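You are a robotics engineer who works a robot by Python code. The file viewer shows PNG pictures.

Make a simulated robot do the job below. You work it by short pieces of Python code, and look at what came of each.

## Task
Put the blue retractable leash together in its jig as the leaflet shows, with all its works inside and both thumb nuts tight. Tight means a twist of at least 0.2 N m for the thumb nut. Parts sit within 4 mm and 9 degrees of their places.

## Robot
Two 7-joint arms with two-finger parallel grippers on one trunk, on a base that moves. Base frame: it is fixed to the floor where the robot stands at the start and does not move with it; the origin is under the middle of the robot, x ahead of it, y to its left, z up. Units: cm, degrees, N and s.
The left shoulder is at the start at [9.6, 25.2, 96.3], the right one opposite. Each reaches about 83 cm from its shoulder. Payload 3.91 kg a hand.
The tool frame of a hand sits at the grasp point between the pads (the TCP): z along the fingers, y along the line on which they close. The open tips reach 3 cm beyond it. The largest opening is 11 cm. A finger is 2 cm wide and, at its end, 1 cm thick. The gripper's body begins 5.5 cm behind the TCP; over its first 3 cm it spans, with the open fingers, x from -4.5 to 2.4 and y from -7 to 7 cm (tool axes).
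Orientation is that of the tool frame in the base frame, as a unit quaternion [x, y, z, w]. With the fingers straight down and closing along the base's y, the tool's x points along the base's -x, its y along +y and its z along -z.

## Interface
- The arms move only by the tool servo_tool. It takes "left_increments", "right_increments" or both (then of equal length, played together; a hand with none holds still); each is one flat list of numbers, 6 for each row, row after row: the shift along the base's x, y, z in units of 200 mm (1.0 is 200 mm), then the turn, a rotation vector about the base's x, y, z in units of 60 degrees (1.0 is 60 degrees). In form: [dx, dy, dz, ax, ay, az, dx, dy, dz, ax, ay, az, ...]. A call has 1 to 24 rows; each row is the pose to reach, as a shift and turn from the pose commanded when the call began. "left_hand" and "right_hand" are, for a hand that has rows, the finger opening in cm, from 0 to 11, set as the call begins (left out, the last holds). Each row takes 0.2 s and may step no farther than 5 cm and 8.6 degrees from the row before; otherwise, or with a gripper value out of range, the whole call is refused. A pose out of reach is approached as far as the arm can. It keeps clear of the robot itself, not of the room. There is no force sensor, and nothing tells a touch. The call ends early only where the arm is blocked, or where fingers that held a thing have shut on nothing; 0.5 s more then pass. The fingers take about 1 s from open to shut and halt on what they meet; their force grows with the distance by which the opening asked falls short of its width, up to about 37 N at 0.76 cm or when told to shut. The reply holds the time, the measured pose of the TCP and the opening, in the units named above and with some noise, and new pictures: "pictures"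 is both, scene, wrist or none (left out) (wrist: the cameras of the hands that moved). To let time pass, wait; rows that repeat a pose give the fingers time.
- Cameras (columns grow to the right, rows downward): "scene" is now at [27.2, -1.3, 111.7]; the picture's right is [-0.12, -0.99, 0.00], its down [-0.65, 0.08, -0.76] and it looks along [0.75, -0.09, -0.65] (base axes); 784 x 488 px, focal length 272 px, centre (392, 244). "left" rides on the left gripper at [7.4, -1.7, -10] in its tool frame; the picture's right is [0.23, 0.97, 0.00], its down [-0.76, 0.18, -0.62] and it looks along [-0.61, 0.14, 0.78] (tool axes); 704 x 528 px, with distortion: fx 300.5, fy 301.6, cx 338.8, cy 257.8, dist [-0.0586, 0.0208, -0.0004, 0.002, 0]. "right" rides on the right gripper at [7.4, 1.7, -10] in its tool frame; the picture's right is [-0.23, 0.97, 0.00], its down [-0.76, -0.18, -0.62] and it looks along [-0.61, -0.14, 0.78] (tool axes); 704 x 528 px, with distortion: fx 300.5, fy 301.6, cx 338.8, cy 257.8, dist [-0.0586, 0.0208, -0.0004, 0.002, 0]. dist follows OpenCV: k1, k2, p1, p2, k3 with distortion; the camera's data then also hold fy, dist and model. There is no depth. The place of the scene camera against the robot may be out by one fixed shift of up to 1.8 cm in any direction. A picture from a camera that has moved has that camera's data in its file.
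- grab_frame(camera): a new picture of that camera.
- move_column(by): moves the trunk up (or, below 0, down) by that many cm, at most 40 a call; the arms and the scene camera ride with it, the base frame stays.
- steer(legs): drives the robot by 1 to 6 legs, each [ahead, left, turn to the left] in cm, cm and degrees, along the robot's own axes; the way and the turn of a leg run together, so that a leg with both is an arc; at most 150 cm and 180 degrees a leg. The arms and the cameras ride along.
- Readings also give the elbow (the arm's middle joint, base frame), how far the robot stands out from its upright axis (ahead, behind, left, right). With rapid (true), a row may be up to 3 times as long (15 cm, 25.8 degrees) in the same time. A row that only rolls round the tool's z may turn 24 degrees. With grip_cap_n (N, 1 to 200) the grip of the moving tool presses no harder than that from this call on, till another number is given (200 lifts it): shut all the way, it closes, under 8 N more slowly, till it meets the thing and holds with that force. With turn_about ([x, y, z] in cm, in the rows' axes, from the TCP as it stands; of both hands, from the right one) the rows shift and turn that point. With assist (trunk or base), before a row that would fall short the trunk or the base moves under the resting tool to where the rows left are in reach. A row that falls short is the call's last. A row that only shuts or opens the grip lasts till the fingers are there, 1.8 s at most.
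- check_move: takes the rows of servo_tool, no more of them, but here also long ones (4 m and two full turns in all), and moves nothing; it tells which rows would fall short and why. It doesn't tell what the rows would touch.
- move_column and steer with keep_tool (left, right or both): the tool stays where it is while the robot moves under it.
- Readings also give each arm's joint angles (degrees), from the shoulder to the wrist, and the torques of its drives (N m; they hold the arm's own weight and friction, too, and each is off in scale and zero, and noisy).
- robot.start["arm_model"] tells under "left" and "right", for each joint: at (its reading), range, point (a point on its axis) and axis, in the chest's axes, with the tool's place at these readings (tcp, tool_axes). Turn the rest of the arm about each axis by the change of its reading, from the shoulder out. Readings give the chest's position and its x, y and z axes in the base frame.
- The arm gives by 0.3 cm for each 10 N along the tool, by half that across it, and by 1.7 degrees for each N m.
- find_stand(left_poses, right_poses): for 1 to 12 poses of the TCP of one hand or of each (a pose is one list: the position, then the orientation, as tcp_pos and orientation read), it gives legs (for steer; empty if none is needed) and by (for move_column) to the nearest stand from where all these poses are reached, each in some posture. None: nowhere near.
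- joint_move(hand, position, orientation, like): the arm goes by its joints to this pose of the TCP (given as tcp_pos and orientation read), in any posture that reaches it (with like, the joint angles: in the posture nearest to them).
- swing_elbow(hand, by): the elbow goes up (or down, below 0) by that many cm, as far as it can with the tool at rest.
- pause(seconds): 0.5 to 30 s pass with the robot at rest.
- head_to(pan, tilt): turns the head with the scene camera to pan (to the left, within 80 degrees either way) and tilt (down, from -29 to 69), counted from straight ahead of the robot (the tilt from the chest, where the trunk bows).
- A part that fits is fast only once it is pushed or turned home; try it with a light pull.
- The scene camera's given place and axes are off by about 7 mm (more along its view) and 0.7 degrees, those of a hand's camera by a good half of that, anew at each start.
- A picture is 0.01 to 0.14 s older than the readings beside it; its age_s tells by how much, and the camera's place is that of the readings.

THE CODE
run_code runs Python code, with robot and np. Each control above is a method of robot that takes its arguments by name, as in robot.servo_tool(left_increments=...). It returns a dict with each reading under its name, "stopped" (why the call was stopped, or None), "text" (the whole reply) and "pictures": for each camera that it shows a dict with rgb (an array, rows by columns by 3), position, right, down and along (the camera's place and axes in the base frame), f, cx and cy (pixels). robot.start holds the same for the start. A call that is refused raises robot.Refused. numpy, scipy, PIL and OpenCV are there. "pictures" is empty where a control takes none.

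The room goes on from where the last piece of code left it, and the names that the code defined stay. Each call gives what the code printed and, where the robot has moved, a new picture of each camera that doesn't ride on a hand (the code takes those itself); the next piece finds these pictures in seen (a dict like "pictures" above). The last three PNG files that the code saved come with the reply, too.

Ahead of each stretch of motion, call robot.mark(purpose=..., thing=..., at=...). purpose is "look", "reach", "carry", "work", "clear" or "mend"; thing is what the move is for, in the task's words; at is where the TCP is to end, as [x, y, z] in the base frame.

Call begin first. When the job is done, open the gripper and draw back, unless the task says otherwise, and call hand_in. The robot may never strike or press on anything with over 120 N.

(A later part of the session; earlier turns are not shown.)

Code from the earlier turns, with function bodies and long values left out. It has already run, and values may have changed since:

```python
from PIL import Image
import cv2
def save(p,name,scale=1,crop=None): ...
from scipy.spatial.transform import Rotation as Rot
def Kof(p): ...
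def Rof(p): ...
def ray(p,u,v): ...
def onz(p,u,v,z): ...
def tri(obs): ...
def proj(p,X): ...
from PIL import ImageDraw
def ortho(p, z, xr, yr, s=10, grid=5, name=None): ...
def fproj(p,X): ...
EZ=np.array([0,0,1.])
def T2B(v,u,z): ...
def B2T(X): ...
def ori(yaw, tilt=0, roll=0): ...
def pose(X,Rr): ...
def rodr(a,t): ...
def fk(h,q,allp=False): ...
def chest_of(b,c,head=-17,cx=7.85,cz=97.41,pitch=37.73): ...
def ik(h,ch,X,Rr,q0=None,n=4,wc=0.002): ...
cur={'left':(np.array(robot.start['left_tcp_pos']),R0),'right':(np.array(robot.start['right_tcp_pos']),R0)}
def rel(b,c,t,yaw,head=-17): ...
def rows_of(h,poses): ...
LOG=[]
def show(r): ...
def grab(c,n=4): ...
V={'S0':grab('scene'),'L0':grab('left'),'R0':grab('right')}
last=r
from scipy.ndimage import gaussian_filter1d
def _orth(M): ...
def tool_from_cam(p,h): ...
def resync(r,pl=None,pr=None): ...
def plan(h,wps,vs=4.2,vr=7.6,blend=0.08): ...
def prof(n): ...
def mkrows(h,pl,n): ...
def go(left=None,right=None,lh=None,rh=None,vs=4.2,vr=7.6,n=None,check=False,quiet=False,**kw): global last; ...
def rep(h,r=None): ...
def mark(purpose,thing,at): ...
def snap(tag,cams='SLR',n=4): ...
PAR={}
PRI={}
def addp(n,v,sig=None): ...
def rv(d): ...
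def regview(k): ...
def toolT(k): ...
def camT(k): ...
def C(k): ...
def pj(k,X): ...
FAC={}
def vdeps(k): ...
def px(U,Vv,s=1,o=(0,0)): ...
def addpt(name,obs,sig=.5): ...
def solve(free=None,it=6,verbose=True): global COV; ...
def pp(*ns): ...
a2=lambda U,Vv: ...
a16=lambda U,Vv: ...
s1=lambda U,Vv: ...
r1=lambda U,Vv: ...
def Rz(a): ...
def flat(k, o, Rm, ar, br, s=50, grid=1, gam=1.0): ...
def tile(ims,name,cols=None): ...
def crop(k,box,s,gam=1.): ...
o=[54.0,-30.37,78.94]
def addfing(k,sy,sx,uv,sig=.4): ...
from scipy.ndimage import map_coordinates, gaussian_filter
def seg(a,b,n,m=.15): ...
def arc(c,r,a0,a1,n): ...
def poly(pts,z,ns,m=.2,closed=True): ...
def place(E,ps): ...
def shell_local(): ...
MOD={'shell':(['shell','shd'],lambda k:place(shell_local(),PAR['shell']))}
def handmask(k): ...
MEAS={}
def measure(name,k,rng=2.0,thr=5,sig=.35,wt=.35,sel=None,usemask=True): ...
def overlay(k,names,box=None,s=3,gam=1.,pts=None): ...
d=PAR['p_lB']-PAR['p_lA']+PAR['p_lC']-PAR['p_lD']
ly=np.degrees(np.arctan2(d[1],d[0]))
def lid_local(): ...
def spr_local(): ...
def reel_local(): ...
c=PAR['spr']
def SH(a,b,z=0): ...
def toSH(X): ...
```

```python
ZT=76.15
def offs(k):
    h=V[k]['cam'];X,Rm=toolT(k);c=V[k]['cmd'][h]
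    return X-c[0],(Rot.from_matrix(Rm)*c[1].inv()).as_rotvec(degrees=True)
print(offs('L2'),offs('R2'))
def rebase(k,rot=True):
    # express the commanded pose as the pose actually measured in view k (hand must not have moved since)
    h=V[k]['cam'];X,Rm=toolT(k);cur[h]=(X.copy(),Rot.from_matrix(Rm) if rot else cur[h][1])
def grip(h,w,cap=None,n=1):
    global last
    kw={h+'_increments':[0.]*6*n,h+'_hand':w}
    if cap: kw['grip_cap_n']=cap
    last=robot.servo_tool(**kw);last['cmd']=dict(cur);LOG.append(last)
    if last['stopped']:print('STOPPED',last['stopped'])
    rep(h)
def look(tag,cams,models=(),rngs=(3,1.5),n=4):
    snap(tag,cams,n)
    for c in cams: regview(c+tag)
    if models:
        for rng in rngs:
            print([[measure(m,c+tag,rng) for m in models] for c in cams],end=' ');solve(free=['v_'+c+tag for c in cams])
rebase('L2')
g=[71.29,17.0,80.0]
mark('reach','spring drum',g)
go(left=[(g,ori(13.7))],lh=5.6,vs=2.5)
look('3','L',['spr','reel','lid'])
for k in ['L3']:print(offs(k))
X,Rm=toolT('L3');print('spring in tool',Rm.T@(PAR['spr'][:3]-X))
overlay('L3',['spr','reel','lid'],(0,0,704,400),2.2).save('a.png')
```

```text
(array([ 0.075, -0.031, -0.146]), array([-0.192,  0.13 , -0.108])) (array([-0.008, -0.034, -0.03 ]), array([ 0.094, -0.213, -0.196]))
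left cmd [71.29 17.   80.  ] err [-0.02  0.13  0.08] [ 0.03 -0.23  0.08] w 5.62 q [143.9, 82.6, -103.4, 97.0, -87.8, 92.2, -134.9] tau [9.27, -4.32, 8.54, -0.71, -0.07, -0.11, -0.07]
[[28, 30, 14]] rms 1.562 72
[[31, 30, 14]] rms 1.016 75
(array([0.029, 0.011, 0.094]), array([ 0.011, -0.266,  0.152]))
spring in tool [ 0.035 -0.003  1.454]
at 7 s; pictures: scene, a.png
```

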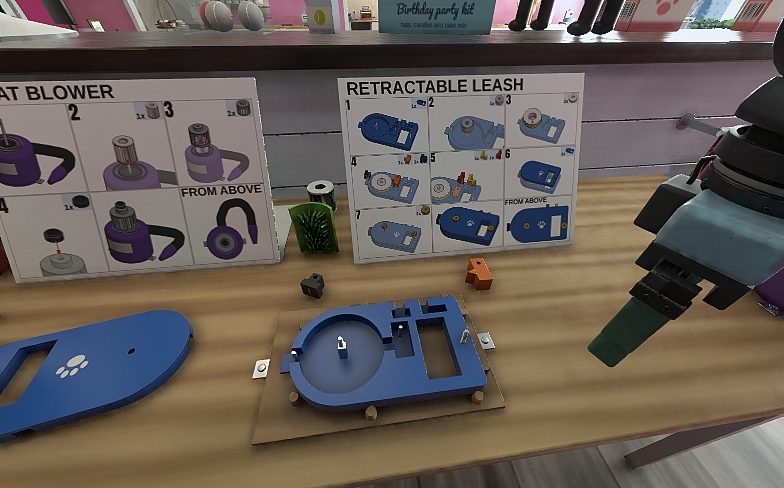

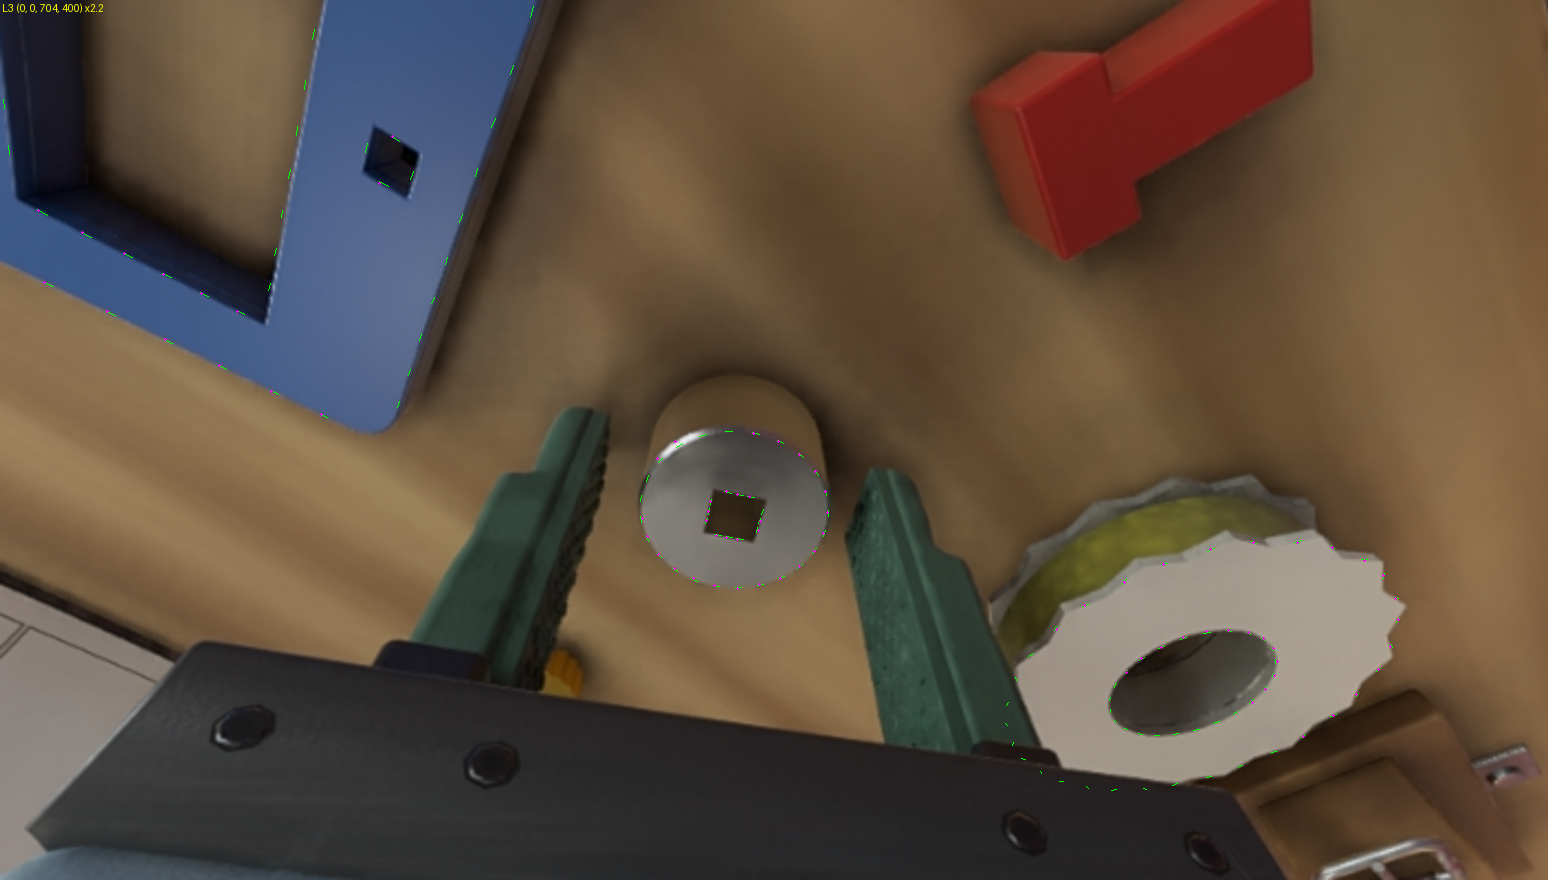

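```python
addp('red',[63.825,18.59,78.55,58.9]);addp('redd',[1.2,1.2,.6,3.65],.08)
def red_local():
    a,b,c,d=PAR['redd'];return poly([(-a,0),(a,0),(a,b),(c,b),(c,d),(-c,d),(-c,b),(-a,b)],0,[6,3,1,6,3,6,1,3],.22)
MOD['red']=(['red','redd'],lambda k:place(red_local(),PAR['red']))
for rng in (4,2,1.5):
    print([measure(m,'L3',rng) for m in ['lid','spr','reel']],[measure('red',k,min(rng,2),thr=3) for k in ['L1','L2','L3','L0']]);solve()
pp('lid','spr','sprd','reel','reeld','red','redd','shell','m_left')
X,Rm=toolT('L3');print('spring in tool',Rm.T@(PAR['spr'][:3]-X),offs('L3'))
overlay('L3',['spr','reel','lid','red'],(0,0,704,400),2.2).save('a.png')
grip('left',0,25)
look('4','L',['reel','lid','red'])
overlay('L4',['spr'],s=8).save('b.png')
```

```text
[33, 35, 25] [26, 29, 26, 27]
rms 0.682 2116
[34, 34, 31] [26, 29, 27, 28]
rms 0.668 2124
[34, 35, 31] [25, 29, 27, 27]
rms 0.659 2123
lid [65.541 -5.789 77.568 83.894] +- [0.056 0.03  0.095 0.072]
spr [71.261 17.055 78.692 13.564] +- [0.06  0.035 0.1   1.952]
sprd [1.917 0.543] +- [0.007 0.007]
reel [70.74  30.046 78.671 -5.541] +- [0.062 0.049 0.099 0.203]
reeld [2.049 4.959 4.551] +- [0.008 0.111 0.102]
red [63.8   18.603 78.597 58.782] +- [0.054 0.036 0.099 0.231]
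redd [1.237 1.279 0.637 3.728] +- [0.008 0.012 0.005 0.014]
shell [  54.065  -30.329   78.649 -106.943] +- [0.055 0.031 0.095 0.06 ]
m_left [ 0.218  0.262  0.153  0.032 -0.257  0.399] +- [0.051 0.023 0.084 0.06  0.087 0.062]
spring in tool [0.057 0.003 1.407] (array([0.021, 0.066, 0.1  ]), array([-0.015, -0.25 ,  0.112]))
left cmd [71.29 17.   80.  ] err [0.   0.14 0.08] [ 0.03 -0.23  0.08] w 3.9 q [143.9, 82.6, -103.4, 97.0, -87.8, 92.2, -135.0] tau [9.82, -4.25, 8.6, -0.53, -0.02, 0.03, -0.05]
[[26, 23, 26]] rms 0.668 75
[[31, 33, 27]] rms 0.572 91
at 8 s; pictures: scene, a.png, b.png
```

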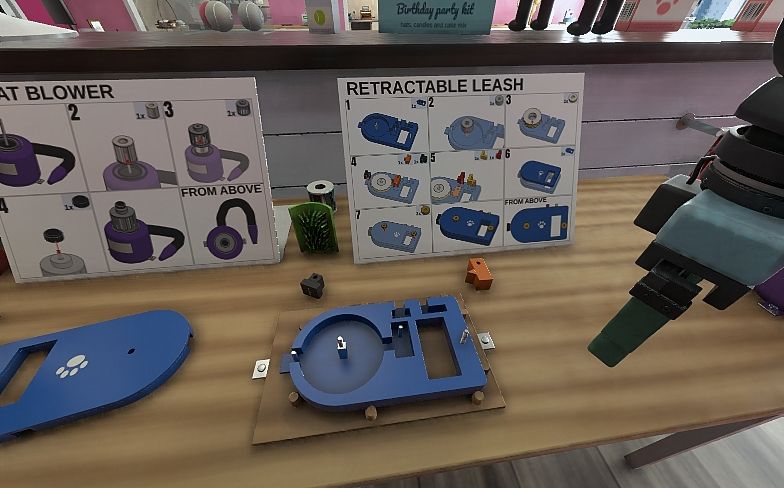

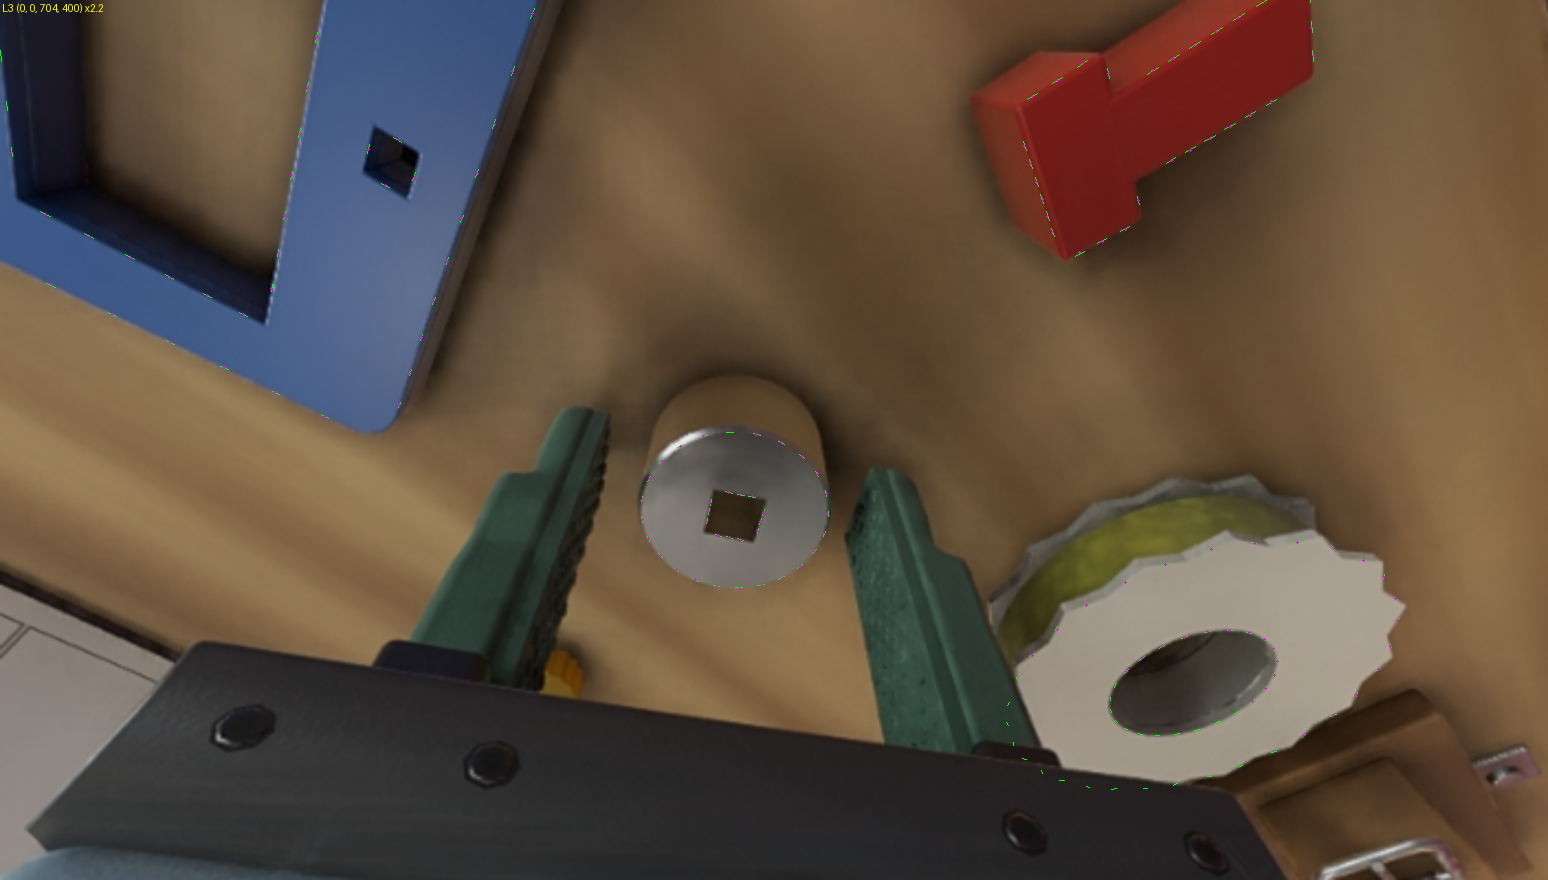

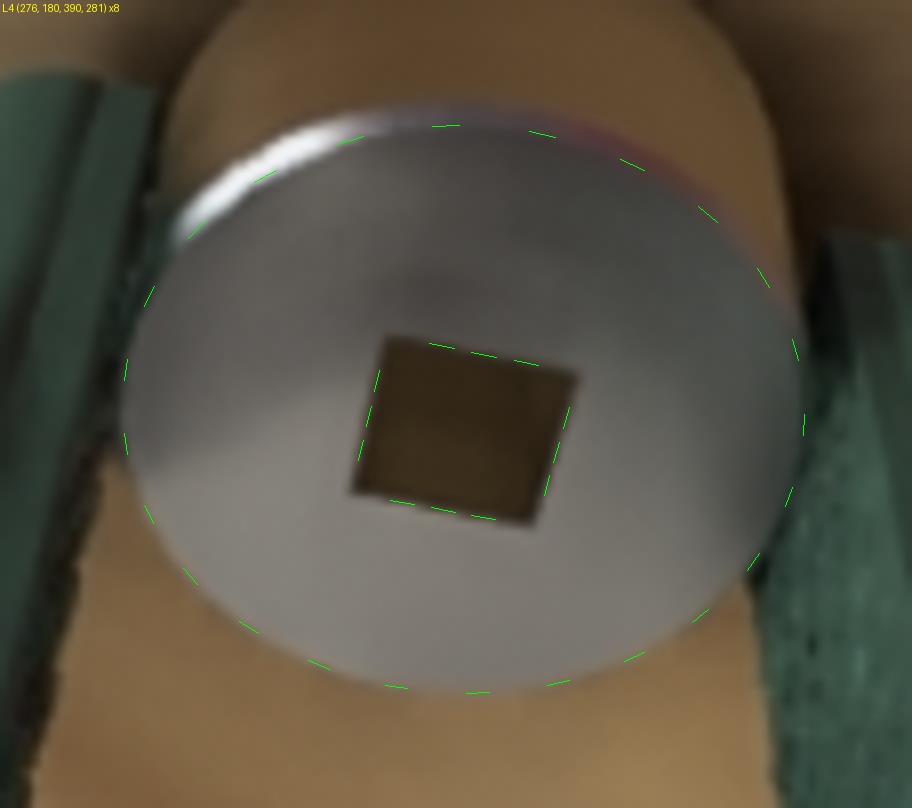

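```python
HELD={}
def hold(name,kg,local,sig=(.1,.1,.03,.5,.5,3)):
    addp('d_'+name,np.zeros(6),sig);HELD[name]=kg
    def fn(k):
        o,Rm=heldT(name,k);E=local();return np.c_[E[:,:3]@Rm.T+o,E[:,3:]@Rm.T]
    MOD['h_'+name]=(['d_'+name],fn)
def inhand(name):
    X,Rm=toolT(HELD[name]);ps=PAR[name];d=PAR['d_'+name]
    return Rm.T@(ps[:3]-X)+d[:3],rv(d[3:])@Rm.T@Rz(ps[3])
def heldT(name,k):
    k=HELD[name][0]+k[1:];X,Rm=toolT(k);o,A=inhand(name);return X+Rm@o,Rm@A
def fithold(name,k,rngs=(4,2,1.5),thr=4,sel=None):
    for rng in rngs:
        n=measure('h_'+name,k,rng,thr=thr,usemask=False,sel=sel,wt=.6);solve(free=['d_'+name],verbose=False);res=FAC[('h_'+name,k)][1]();del FAC[('h_'+name,k)]
    print('held',name,n,'rms',np.sqrt(np.mean(res**2)).round(2),PAR['d_'+name].round(3),'+-',COV['d_'+name].round(3))
def tool_for(name,o,yaw):
    a,A=inhand(name);Rm=Rz(yaw)@A.T;return np.array(o)-Rm@a,Rot.from_matrix(Rm)
def where(name,k,pts=((0,0,0),)):
    o,A=heldT(name,k);e=Rot.from_matrix(Rz(PAR['shell'][3]).T@A).as_euler('ZYX',degrees=True)
    print(name,'in shell frame',[toSH(o+A@np.array(p)).round(3) for p in pts],'yaw/pitch/roll',e.round(2))
hold('spr','L4',spr_local);fithold('spr','L4')
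rebase('L4')
SY=PAR['shell'][3]
X,Rr=tool_for('spr',SH(0,0,6.0),SY+90)
w=[(cur['left'][0]+[0,0,4],cur['left'][1]),(cur['left'][0]+[-3,-8,8],ori(8)),(X+[1.5,4,1.5],ori(-15)),(X,Rr)]
go(left=w,check=True)
mark('carry','spring drum',X)
go(left=w)
look('5','LR',['shell']);snap('5','S');regview('S5')
fithold('spr','L5');where('spr','L5',[(0,0,0),(0,0,-2.5)]);print(offs('L5'))
overlay('L5',['shell','h_spr'],(0,0,704,400),2.2).save('a.png');overlay('R5',['shell','h_spr'],(380,100,704,400),4).save('b.png')
```

```text
held spr 35 rms 0.54 [-0.009 -0.007  0.006  0.2    0.037  0.122] +- [0.016 0.006 0.023 0.38  0.327 1.653]
16 rows: every row is in reach
STOPPED stopped in row 7 (left hand): the held thing left the tool; the commanded pose is now the measured one
time_s: 9.9
left_tcp_pos: [65.7, 2.35, 88.0]
left_orientation: [-0.033, 0.999, 0.001, -0.003]
left_grip_width: 0.78
left_joint angles: [152.7, 71.0, -100.4, 113.2, -77.1, 99.2, -116.6]
left_joint torques: [10.72, -4.31, 8.3, -1.72, 0.08, -0.07, -0.09]
left_elbow: [48.0, 26.83, 101.67]
right_tcp_pos: [39.72, -54.98, 91.94]
right_orientation: [-0.068, 0.998, 0.001, 0.002]
right_grip_width: 11.01
right_joint angles: [141.8, 60.3, -74.9, 130.8, -66.3, 105.2, -130.1]
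right_joint torques: [11.94, -2.72, 4.55, -2.02, -0.03, 0.09, 0.18]
right_elbow: [21.53, -78.44, 101.69]
left joints allow a turn about the tool's z of: [50.0, -290.0]
trunk travel left (down, up): [-22.2, 29.2]
robot x, y, heading: [10.4, -20.11, -17.2]
stands out: [51.7, 32.3, 62.7, 59.5]
chest position: [18.14, -22.29, 97.59]
chest axes: [[0.756, -0.2323, -0.612], [0.2937, 0.9559, 0.0], [0.585, -0.1797, 0.7909]]
head pan, tilt: [-7.1, 40.6]
stopped in row 7 (left hand): the held thing left the tool; the commanded pose is now the measured one
left cmd [ 54.14 -30.34  86.05] err [11.56 32.69  1.95] [ 0.07  0.63 20.36] w 0.78 q [152.7, 71.0, -100.4, 113.2, -77.1, 99.2, -116.6] tau [10.72, -4.31, 8.3, -1.72, 0.08, -0.07, -0.09]
[[0], [38]] rms 0.696 38
[[0], [39]] rms 0.475 39
held spr 11 rms 1.83 [ 0.074  0.031  0.007  0.079  0.116 -0.886] +- [0.023 0.01  0.028 0.477 0.448 2.271]
spr in shell frame [array([-34.546,   1.505,   7.981]), array([-34.539,   1.476,   5.481])] yaw/pitch/roll [111.41   0.67   0.1 ]
(array([11.605, 32.605,  1.98 ]), array([ 0.044,  0.592, 20.398]))
at 10 s; pictures: scene, a.png, b.png
```

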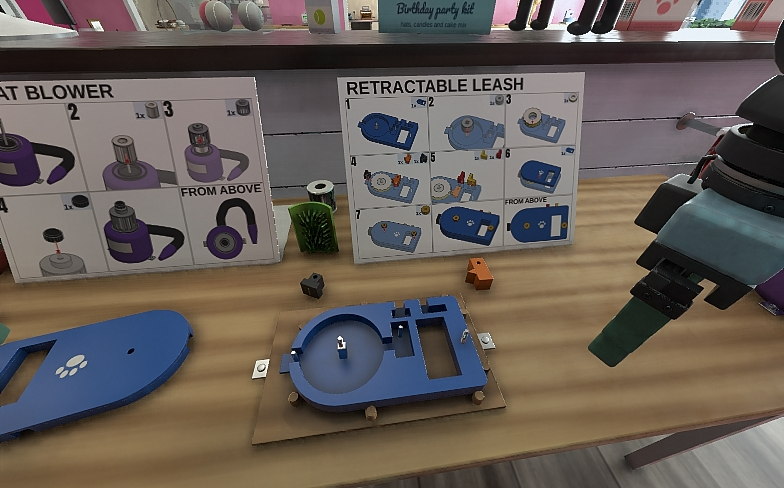

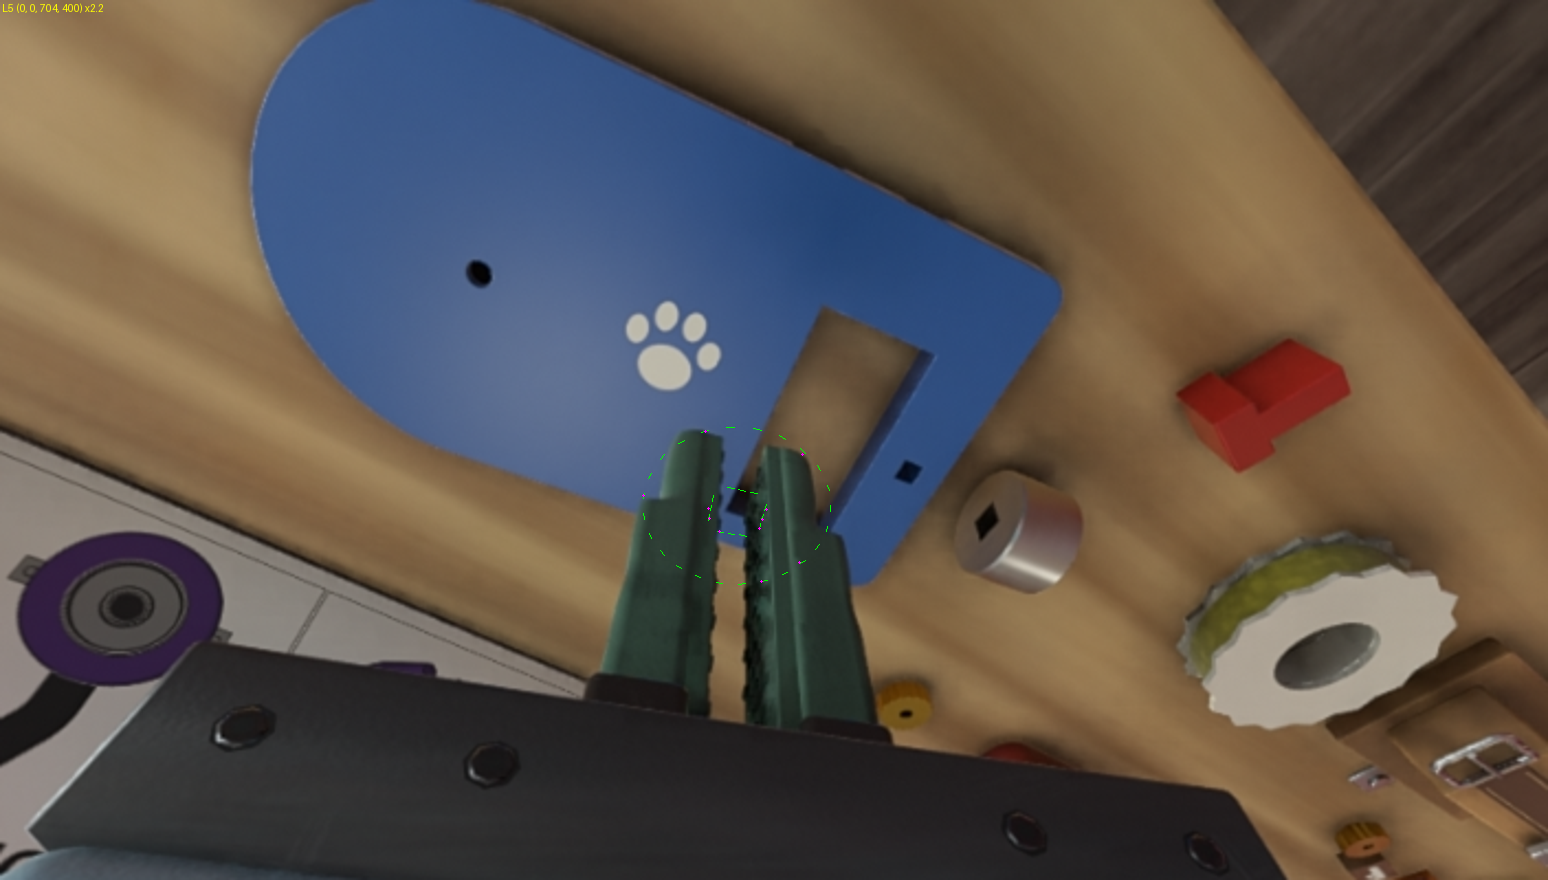

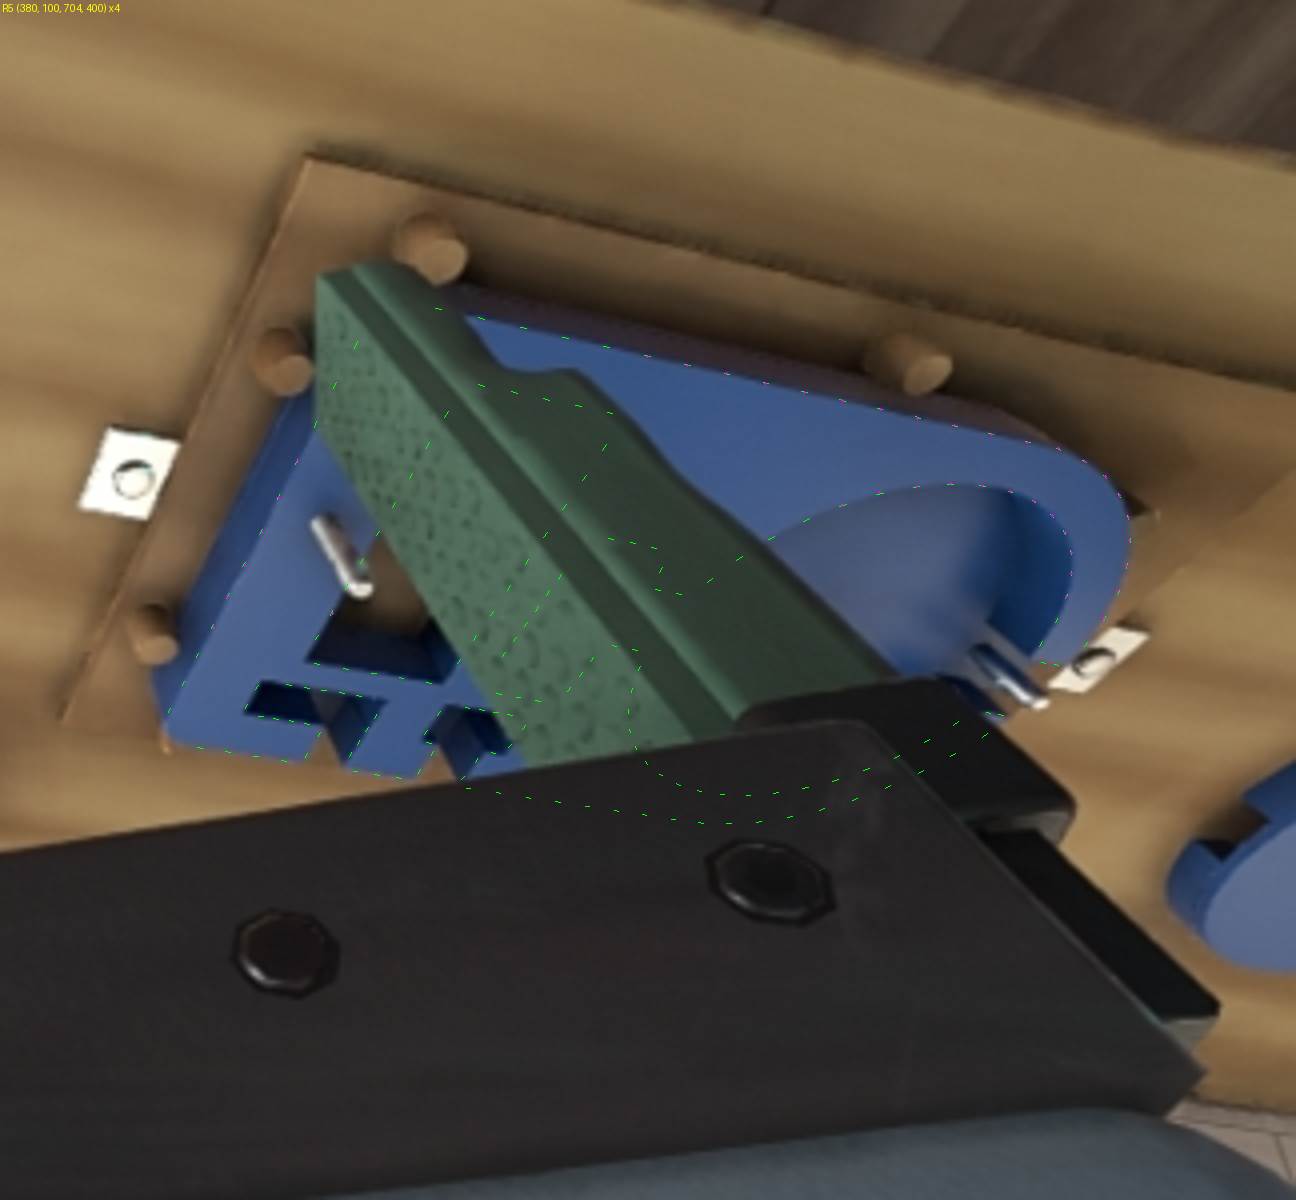

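```python
print([ (r['time_s'],r['left_grip_width']) for r in LOG])
snap('6','L',8);regview('L6')
for rng in (3,1.5):
    for k in ['L5','L6']: print([measure(m,k,rng) for m in ['lid','reel','red']])
    solve(free=['v_L5','v_L6'])
rebase('L6');print(cur['left'][0])
tile([crop('L5',(420,200,505,285),8,.7),crop('L6',(420,200,505,285),8,.7)],'a.png')
overlay('L6',['lid','reel','red'],(0,0,704,400),2.2).save('b.png')
```

```text
[(2.5, 11.0), (5.3, 6.99), (6.8, 5.62), (8.0, 3.9), (9.9, 0.78)]
[76, 49, 25]
[76, 49, 25]
rms 1.296 300
[72, 49, 24]
[72, 49, 26]
rms 0.976 292
[65.838  2.263 88.032]
at 10 s; pictures: a.png, b.png
```

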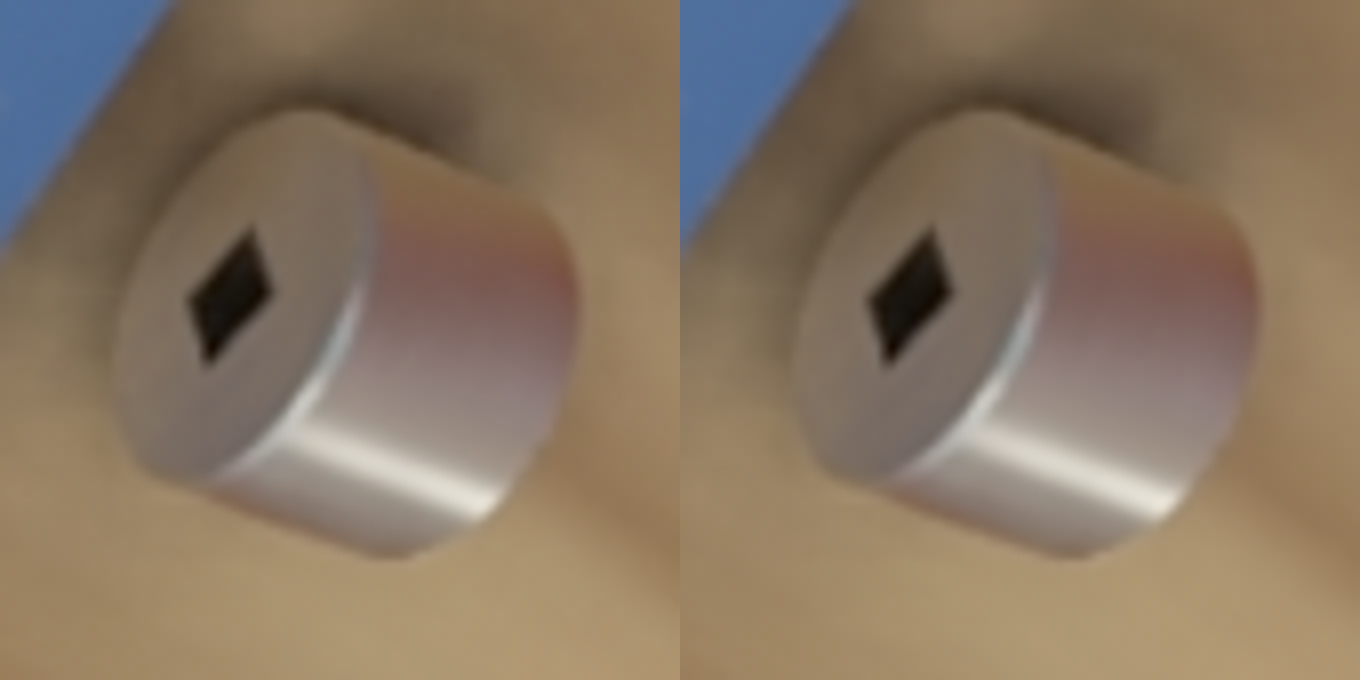

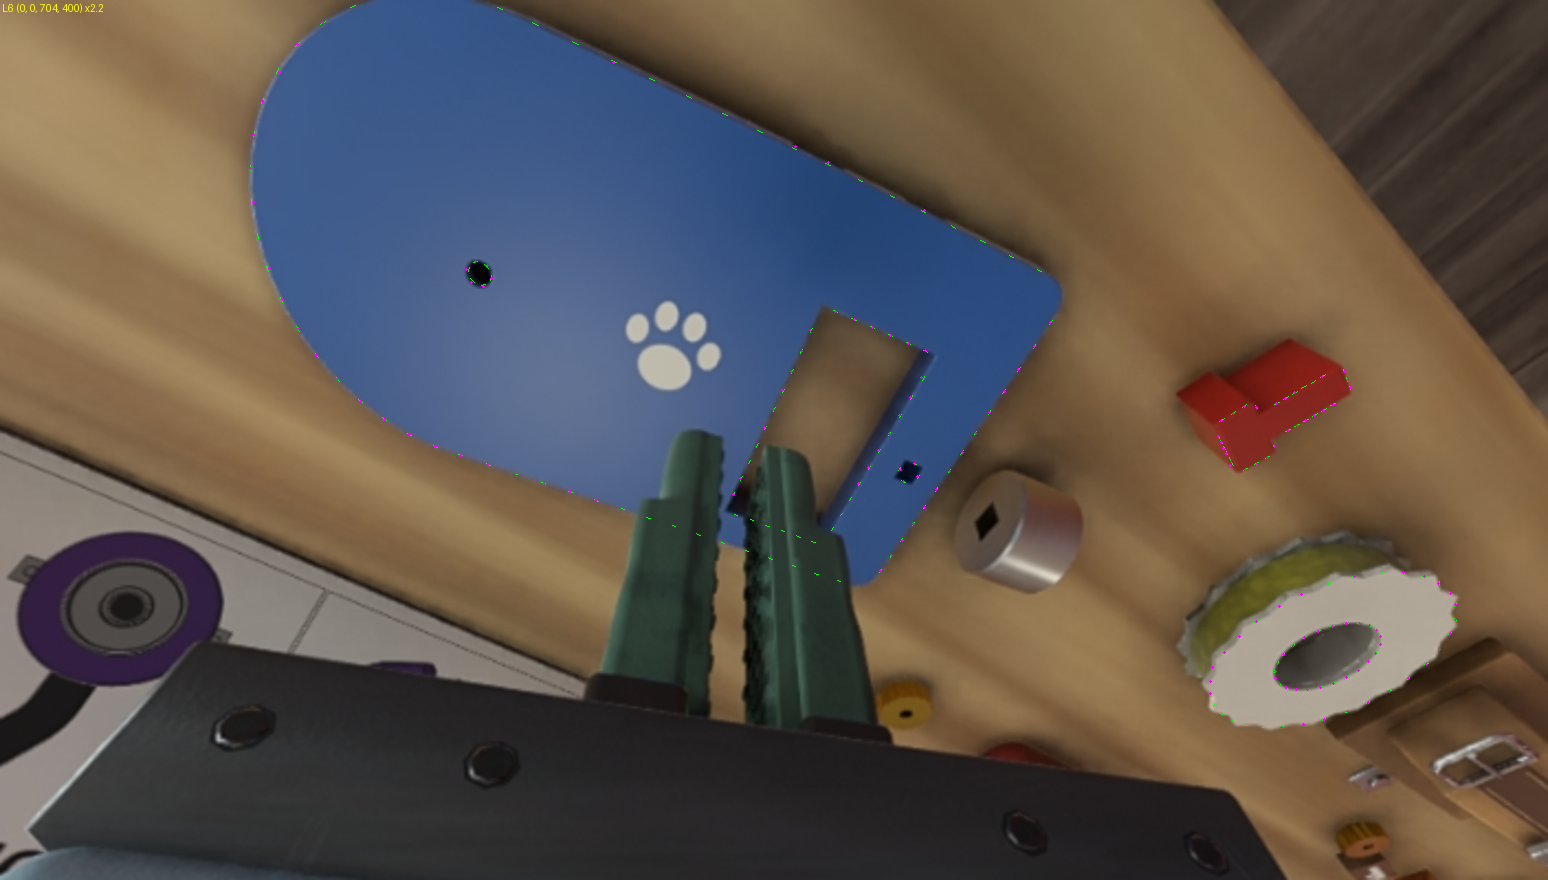

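```python
for m in ['lid','reel','red']: del FAC[(m,'L5')]
solve();pp('lid','spr','shell','m_left','red')
c0=onz(C('L6'),*px(230,297,8,(420,200)),ZT+2);print(c0)
addp('lying',[*c0,-98,30],[5,5,.08,100,100])
def lyR(ps):
    n=Rz(ps[3])@[1,0,0];a=np.cross(EZ,n);return np.c_[a,EZ,n]@Rz(ps[4])
def lying(k):
    ps=PAR['lying'];Rm=lyR(ps);E=spr_local();E=np.c_[E[:,:3]@Rm.T+ps[:3],E[:,3:]@Rm.T]
    n=Rm[:,2];d=camT(k)[0]-ps[:3];d-=n*(d@n);D=np.linalg.norm(d);d/=D;e=np.cross(n,d);R=2.0;out=[E]
    for s in (1,-1):
        q=ps[:3]+R*(d*R/D+s*e*np.sqrt(1-(R/D)**2));out.append(seg(q,q-2.5*n,5,.2))
    B=arc([0,0,-2.42],2.0,-60,60,9);A=np.c_[d,e,n];out.append(np.c_[B[:,:3]@A.T+ps[:3],B[:,3:]@A.T])
    return np.vstack(out)
MOD['lying']=(['lying'],lying)
# roll from the hole's corners
ps=PAR['lying'];A=lyR([0,0,0,ps[3],0])
for q in [(254,222),(275,294),(207,372),(185,299)]:
    o,r=ray(C('L6'),*px(*q,8,(420,200)));Xq=o+r*((ps[:3]-o)@A[:,2])/(r@A[:,2]);l=A.T@(Xq-ps[:3]);print(l,(np.degrees(np.arctan2(l[1],l[0]))-45)%90)
overlay('L6',['lying'],s=8,gam=.7).save('a.png')
```

```text
rms 0.67 2400
lid [65.51  -5.768 77.572 83.897] +- [0.051 0.026 0.091 0.064]
spr [71.232 17.074 78.697 13.556] +- [0.055 0.031 0.096 1.952]
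shell [  54.033  -30.31    78.664 -106.933] +- [0.052 0.028 0.091 0.056]
m_left [ 0.213  0.272  0.134  0.063 -0.203  0.42 ] +- [0.049 0.02  0.082 0.052 0.074 0.056]
red [63.772 18.62  78.616 58.759] +- [0.049 0.032 0.092 0.178]
[68.894 12.593 78.15 ]
[-0.624 -0.496 -0.   ] 83.46829611381008
[-0.457  0.554 -0.   ] 84.53522347965779
[ 0.61   0.508 -0.   ] 84.77378338545287
[ 0.48  -0.599 -0.   ] 83.69884659985098
at 10 s; pictures: a.png
```

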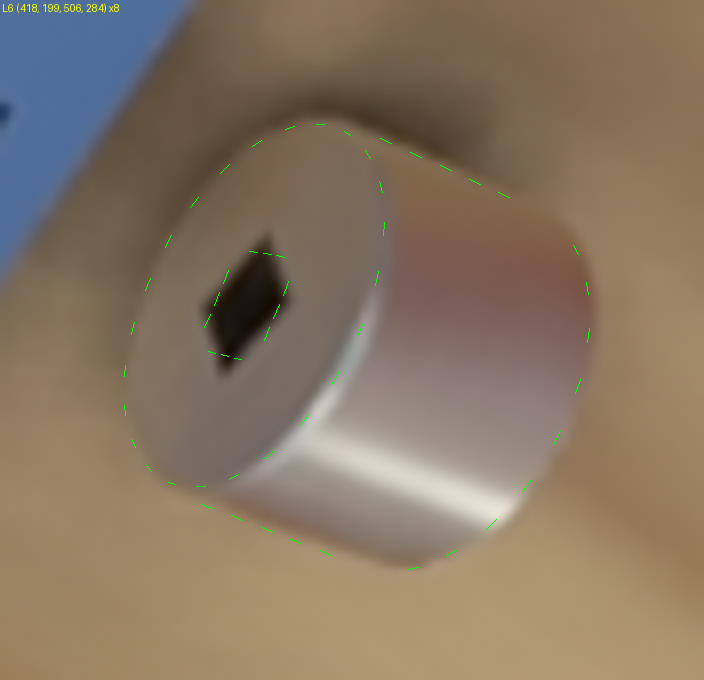

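```python
PAR['lying'][4]=-6;PRI['lying'][0][4]=-6;PRI['lying'][0][2]=PAR['spr'][2]-.5
for rng in (2,1.5):
    print(measure('lying','L6',rng,thr=3));solve(free=['lying'])
pp('lying')
def go_fix():
    pass
_go=go
def go(*a,**k):
    r=_go(*a,**k)
    if r is not None and r['stopped']:
        for h in ('left','right'):
            if k.get(h) is not None: cur[h]=(np.array(r[h+'_tcp_pos']),Rot.from_quat(r[h+'_orientation']))
        raise RuntimeError('stopped: '+r['stopped'])
    return r
rebase('L6')
def drum_grasp():
    ps=PAR['lying'];A=lyR(ps);c=ps[:3]-1.25*A[:,2];Rg=ori(ps[3]+180,40)
    return c-Rg.apply([-.25,0,1.8]),Rg
Xg,Rg=drum_grasp();print(Xg)
pre=Xg-Rg.apply([0,0,3.5])+[0,0,1.5]
for hy in (79,169):
    Rp=ori(hy,-50);Xp=SH(0,0,4.8)-Rp.apply([-.25,0,1.8]);print(Xp)
    ws=[(pre,Rg),(Xg,Rg),(Xg+[0,0,7],Rg),((Xg+Xp)/2+[0,0,7],ori((hy+82)/2,-5)),(Xp,Rp),(Xp-[0,0,5],Rp)]
    print(robot.check_move(left_increments=rows_of('left',ws))['text'])
    ch=(np.array(last['chest position']),np.array(last['chest axes']).T)
    q=last['left_joint angles']
    for X,Rr in ws:
        q,e=ik('left',ch,X,Rr,q,n=1);pts=fk('left',q,True)[2];print(q.round(),round(e,2),(ch[0]+ch[1]@pts[3]).round(),(ch[0]+ch[1]@pts[5]).round())
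```

```text
55
rms 1.302 55
51
rms 1.108 51
lying [ 68.838  12.549  78.228 -96.535  -8.181] +- [0.035 0.04  0.059 0.785 5.277]
[68.827 12.452 79.446]
[ 54.265 -29.115  84.813]
every row is in reach
[ 156.   63. -121.  113. -103.  113.  -36.] 0.0 [ 51.  24. 103.] [67. -2. 98.]
[ 149.   67. -120.  113. -110.  110.  -37.] 0.0 [ 50.  25. 101.] [67.  0. 94.]
[ 161.   66. -123.  112. -104.  115.  -42.] 0.0 [ 49.  25. 104.] [ 67.   0. 101.]
[143.  60. -86. 119. -73.  96. -21.] 0.0 [ 53.  22. 102.] [ 62.  -7. 108.]
[109.  46. -67. 127. -90.  55.  -7.] 0.0 [57. 15. 89.] [ 57. -15.  97.]
[104.  46. -71. 126. -95.  51. -10.] 0.0 [56. 16. 87.] [ 57. -15.  92.]
[ 52.837 -30.078  84.813]
every row is in reach
[ 156.   63. -121.  113. -103.  113.  -36.] 0.0 [ 51.  24. 103.] [67. -2. 98.]
[ 149.   67. -120.  113. -110.  110.  -37.] 0.0 [ 50.  25. 101.] [67.  0. 94.]
[ 161.   66. -123.  112. -104.  115.  -42.] 0.0 [ 49.  25. 104.] [ 67.   0. 101.]
[143.  60. -86. 123. -76.  96.  27.] 0.0 [ 53.  22. 102.] [ 60.  -7. 108.]
[ 151.    9. -105.  134. -119.   99.  131.] 0.0 [ 57.  -6. 109.] [ 39. -27.  97.]
[ 147.    5. -112.  133. -126.   98.  136.] 0.0 [ 58.  -8. 106.] [ 39. -27.  92.]
at 10 s; pictures: scene
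```

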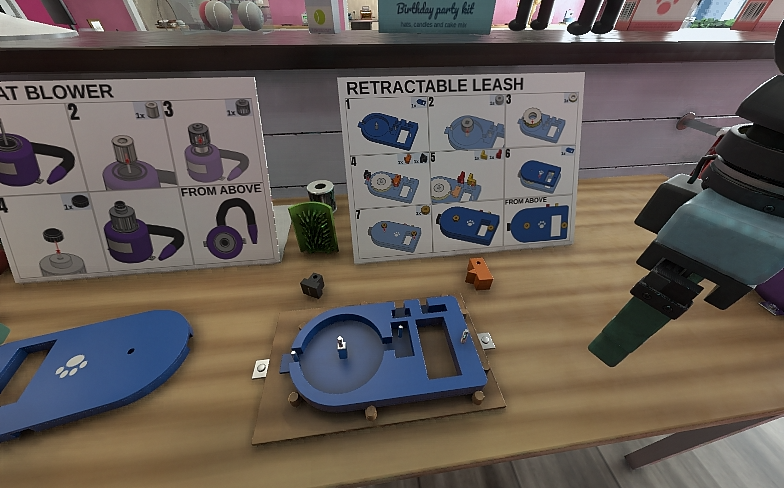

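```python
mark('mend','spring drum',Xg)
go(left=[(pre,Rg)],lh=6.0)
look('7','L',['lid','reel','red'])
for rng in (4,2,1.5):
    print(measure('lying','L7',rng,thr=3),[measure(m,'L7',min(rng,2)) for m in ['lid','reel','red']]);solve(free=['lying','v_L7'])
pp('lying');print(offs('L7'),last['left_elbow'])
overlay('L7',['lid','reel','red','lying'],(0,0,704,400),2.2).save('a.png')
```

```text
left cmd [68.57 10.22 83.63] err [-0.11 -0.02 -0.01] [ 0.09 -0.18 -0.09] w 5.96 q [151.5, 63.8, -116.1, 113.5, -105.1, 115.3, -36.4] tau [12.02, -3.82, 8.15, -1.0, -0.45, 0.56, 0.0]
[[50, 47, 7]] rms 1.038 104
[[50, 50, 6]] rms 0.939 106
52 [50, 49, 6]
rms 1.222 208
49 [50, 49, 7]
rms 1.174 206
49 [50, 50, 7]
rms 1.168 207
lying [ 68.93   12.632  78.084 -95.932  -7.574] +- [0.01  0.016 0.014 0.428 2.821]
(array([-0.089,  0.037,  0.069]), array([ 0.117, -0.121, -0.042])) [50.95, 24.09, 102.17]
at 13 s; pictures: scene, a.png
```

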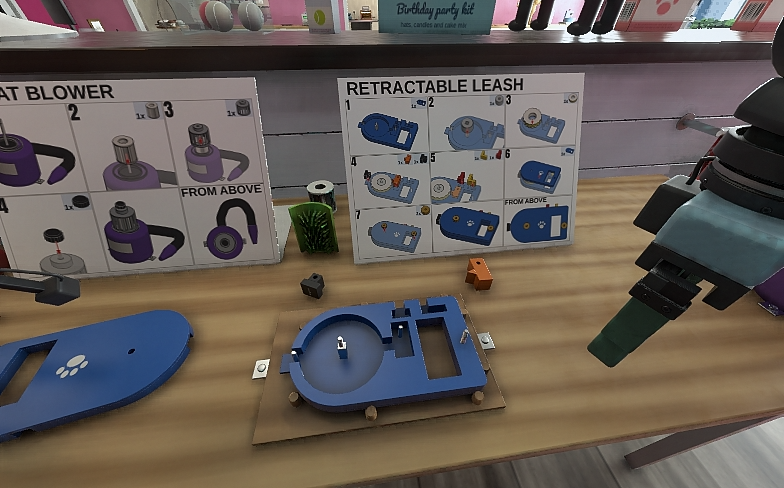

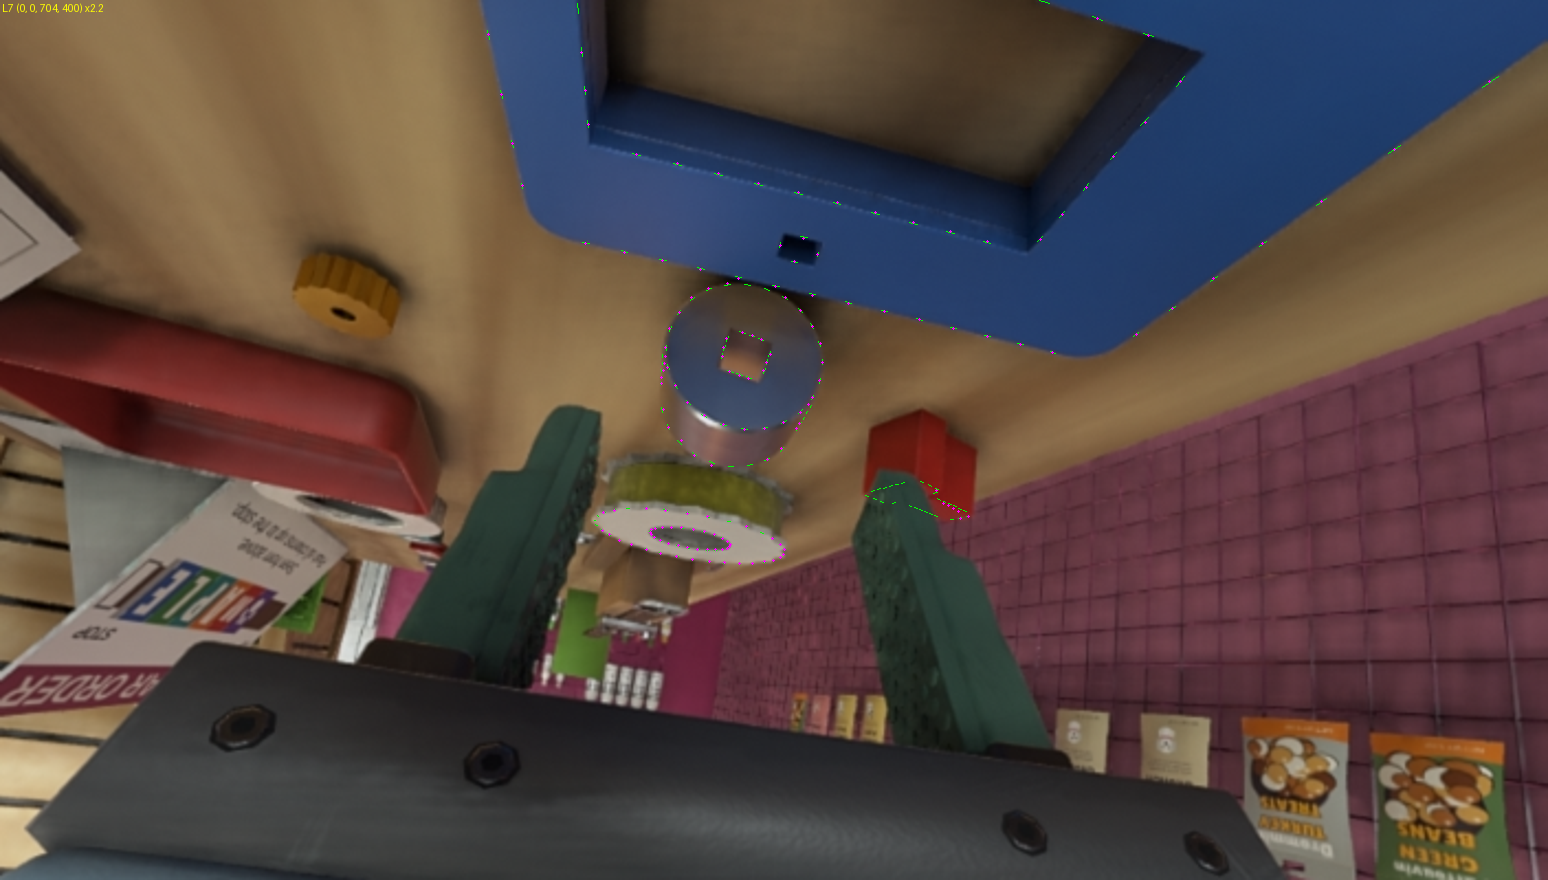

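```python
solve();pp('lid','lying','spr','shell','m_left','red','fing')
rebase('L7');Xg,Rg=drum_grasp();print(Xg)
go(left=[(Xg,Rg)],vs=2.0)
look('8','L',['lid','reel'])
grip('left',0,200,n=2)
look('9','L',['lid','reel'])
tile([overlay(k,['lying'],(250,150,430,320),4.3,.7) for k in ['L8','L9']],'a.png')
```

```text
rms 0.716 2607
lid [65.53  -5.769 77.561 83.878] +- [0.031 0.025 0.042 0.06 ]
lying [ 68.951  12.632  78.074 -95.964  -7.573] +- [0.03  0.029 0.042 0.432 2.822]
spr [71.255 17.074 78.685 13.548] +- [0.034 0.028 0.053 1.953]
shell [  54.05   -30.308   78.656 -106.938] +- [0.039 0.027 0.052 0.056]
m_left [ 0.183  0.279  0.144  0.067 -0.173  0.428] +- [0.028 0.018 0.041 0.045 0.059 0.053]
red [63.795 18.614 78.626 58.731] +- [0.029 0.028 0.046 0.176]
fing [0.972 0.107 2.973] +- [0.009 0.016 0.036]
[68.941 12.534 79.292]
left cmd [68.94 12.53 79.29] err [-0.01 -0.05 -0.04] [-0.32  0.21 -0.01] w 5.96 q [146.9, 66.7, -118.0, 112.2, -110.1, 110.2, -37.4] tau [12.12, -3.35, 7.85, -0.88, -0.48, 0.37, -0.07]
[[45, 0]] rms 1.546 45
[[40, 1]] rms 1.196 41
left cmd [68.94 12.53 79.29] err [-0.   -0.05 -0.03] [-0.32  0.21 -0.01] w 3.83 q [146.9, 66.7, -118.0, 112.2, -110.1, 110.2, -37.5] tau [12.0, -3.65, 7.76, -0.77, -0.34, 0.47, -0.02]
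[[43, 0]] rms 1.262 43
[[42, 2]] rms 0.975 44
at 15 s; pictures: scene, a.png
```

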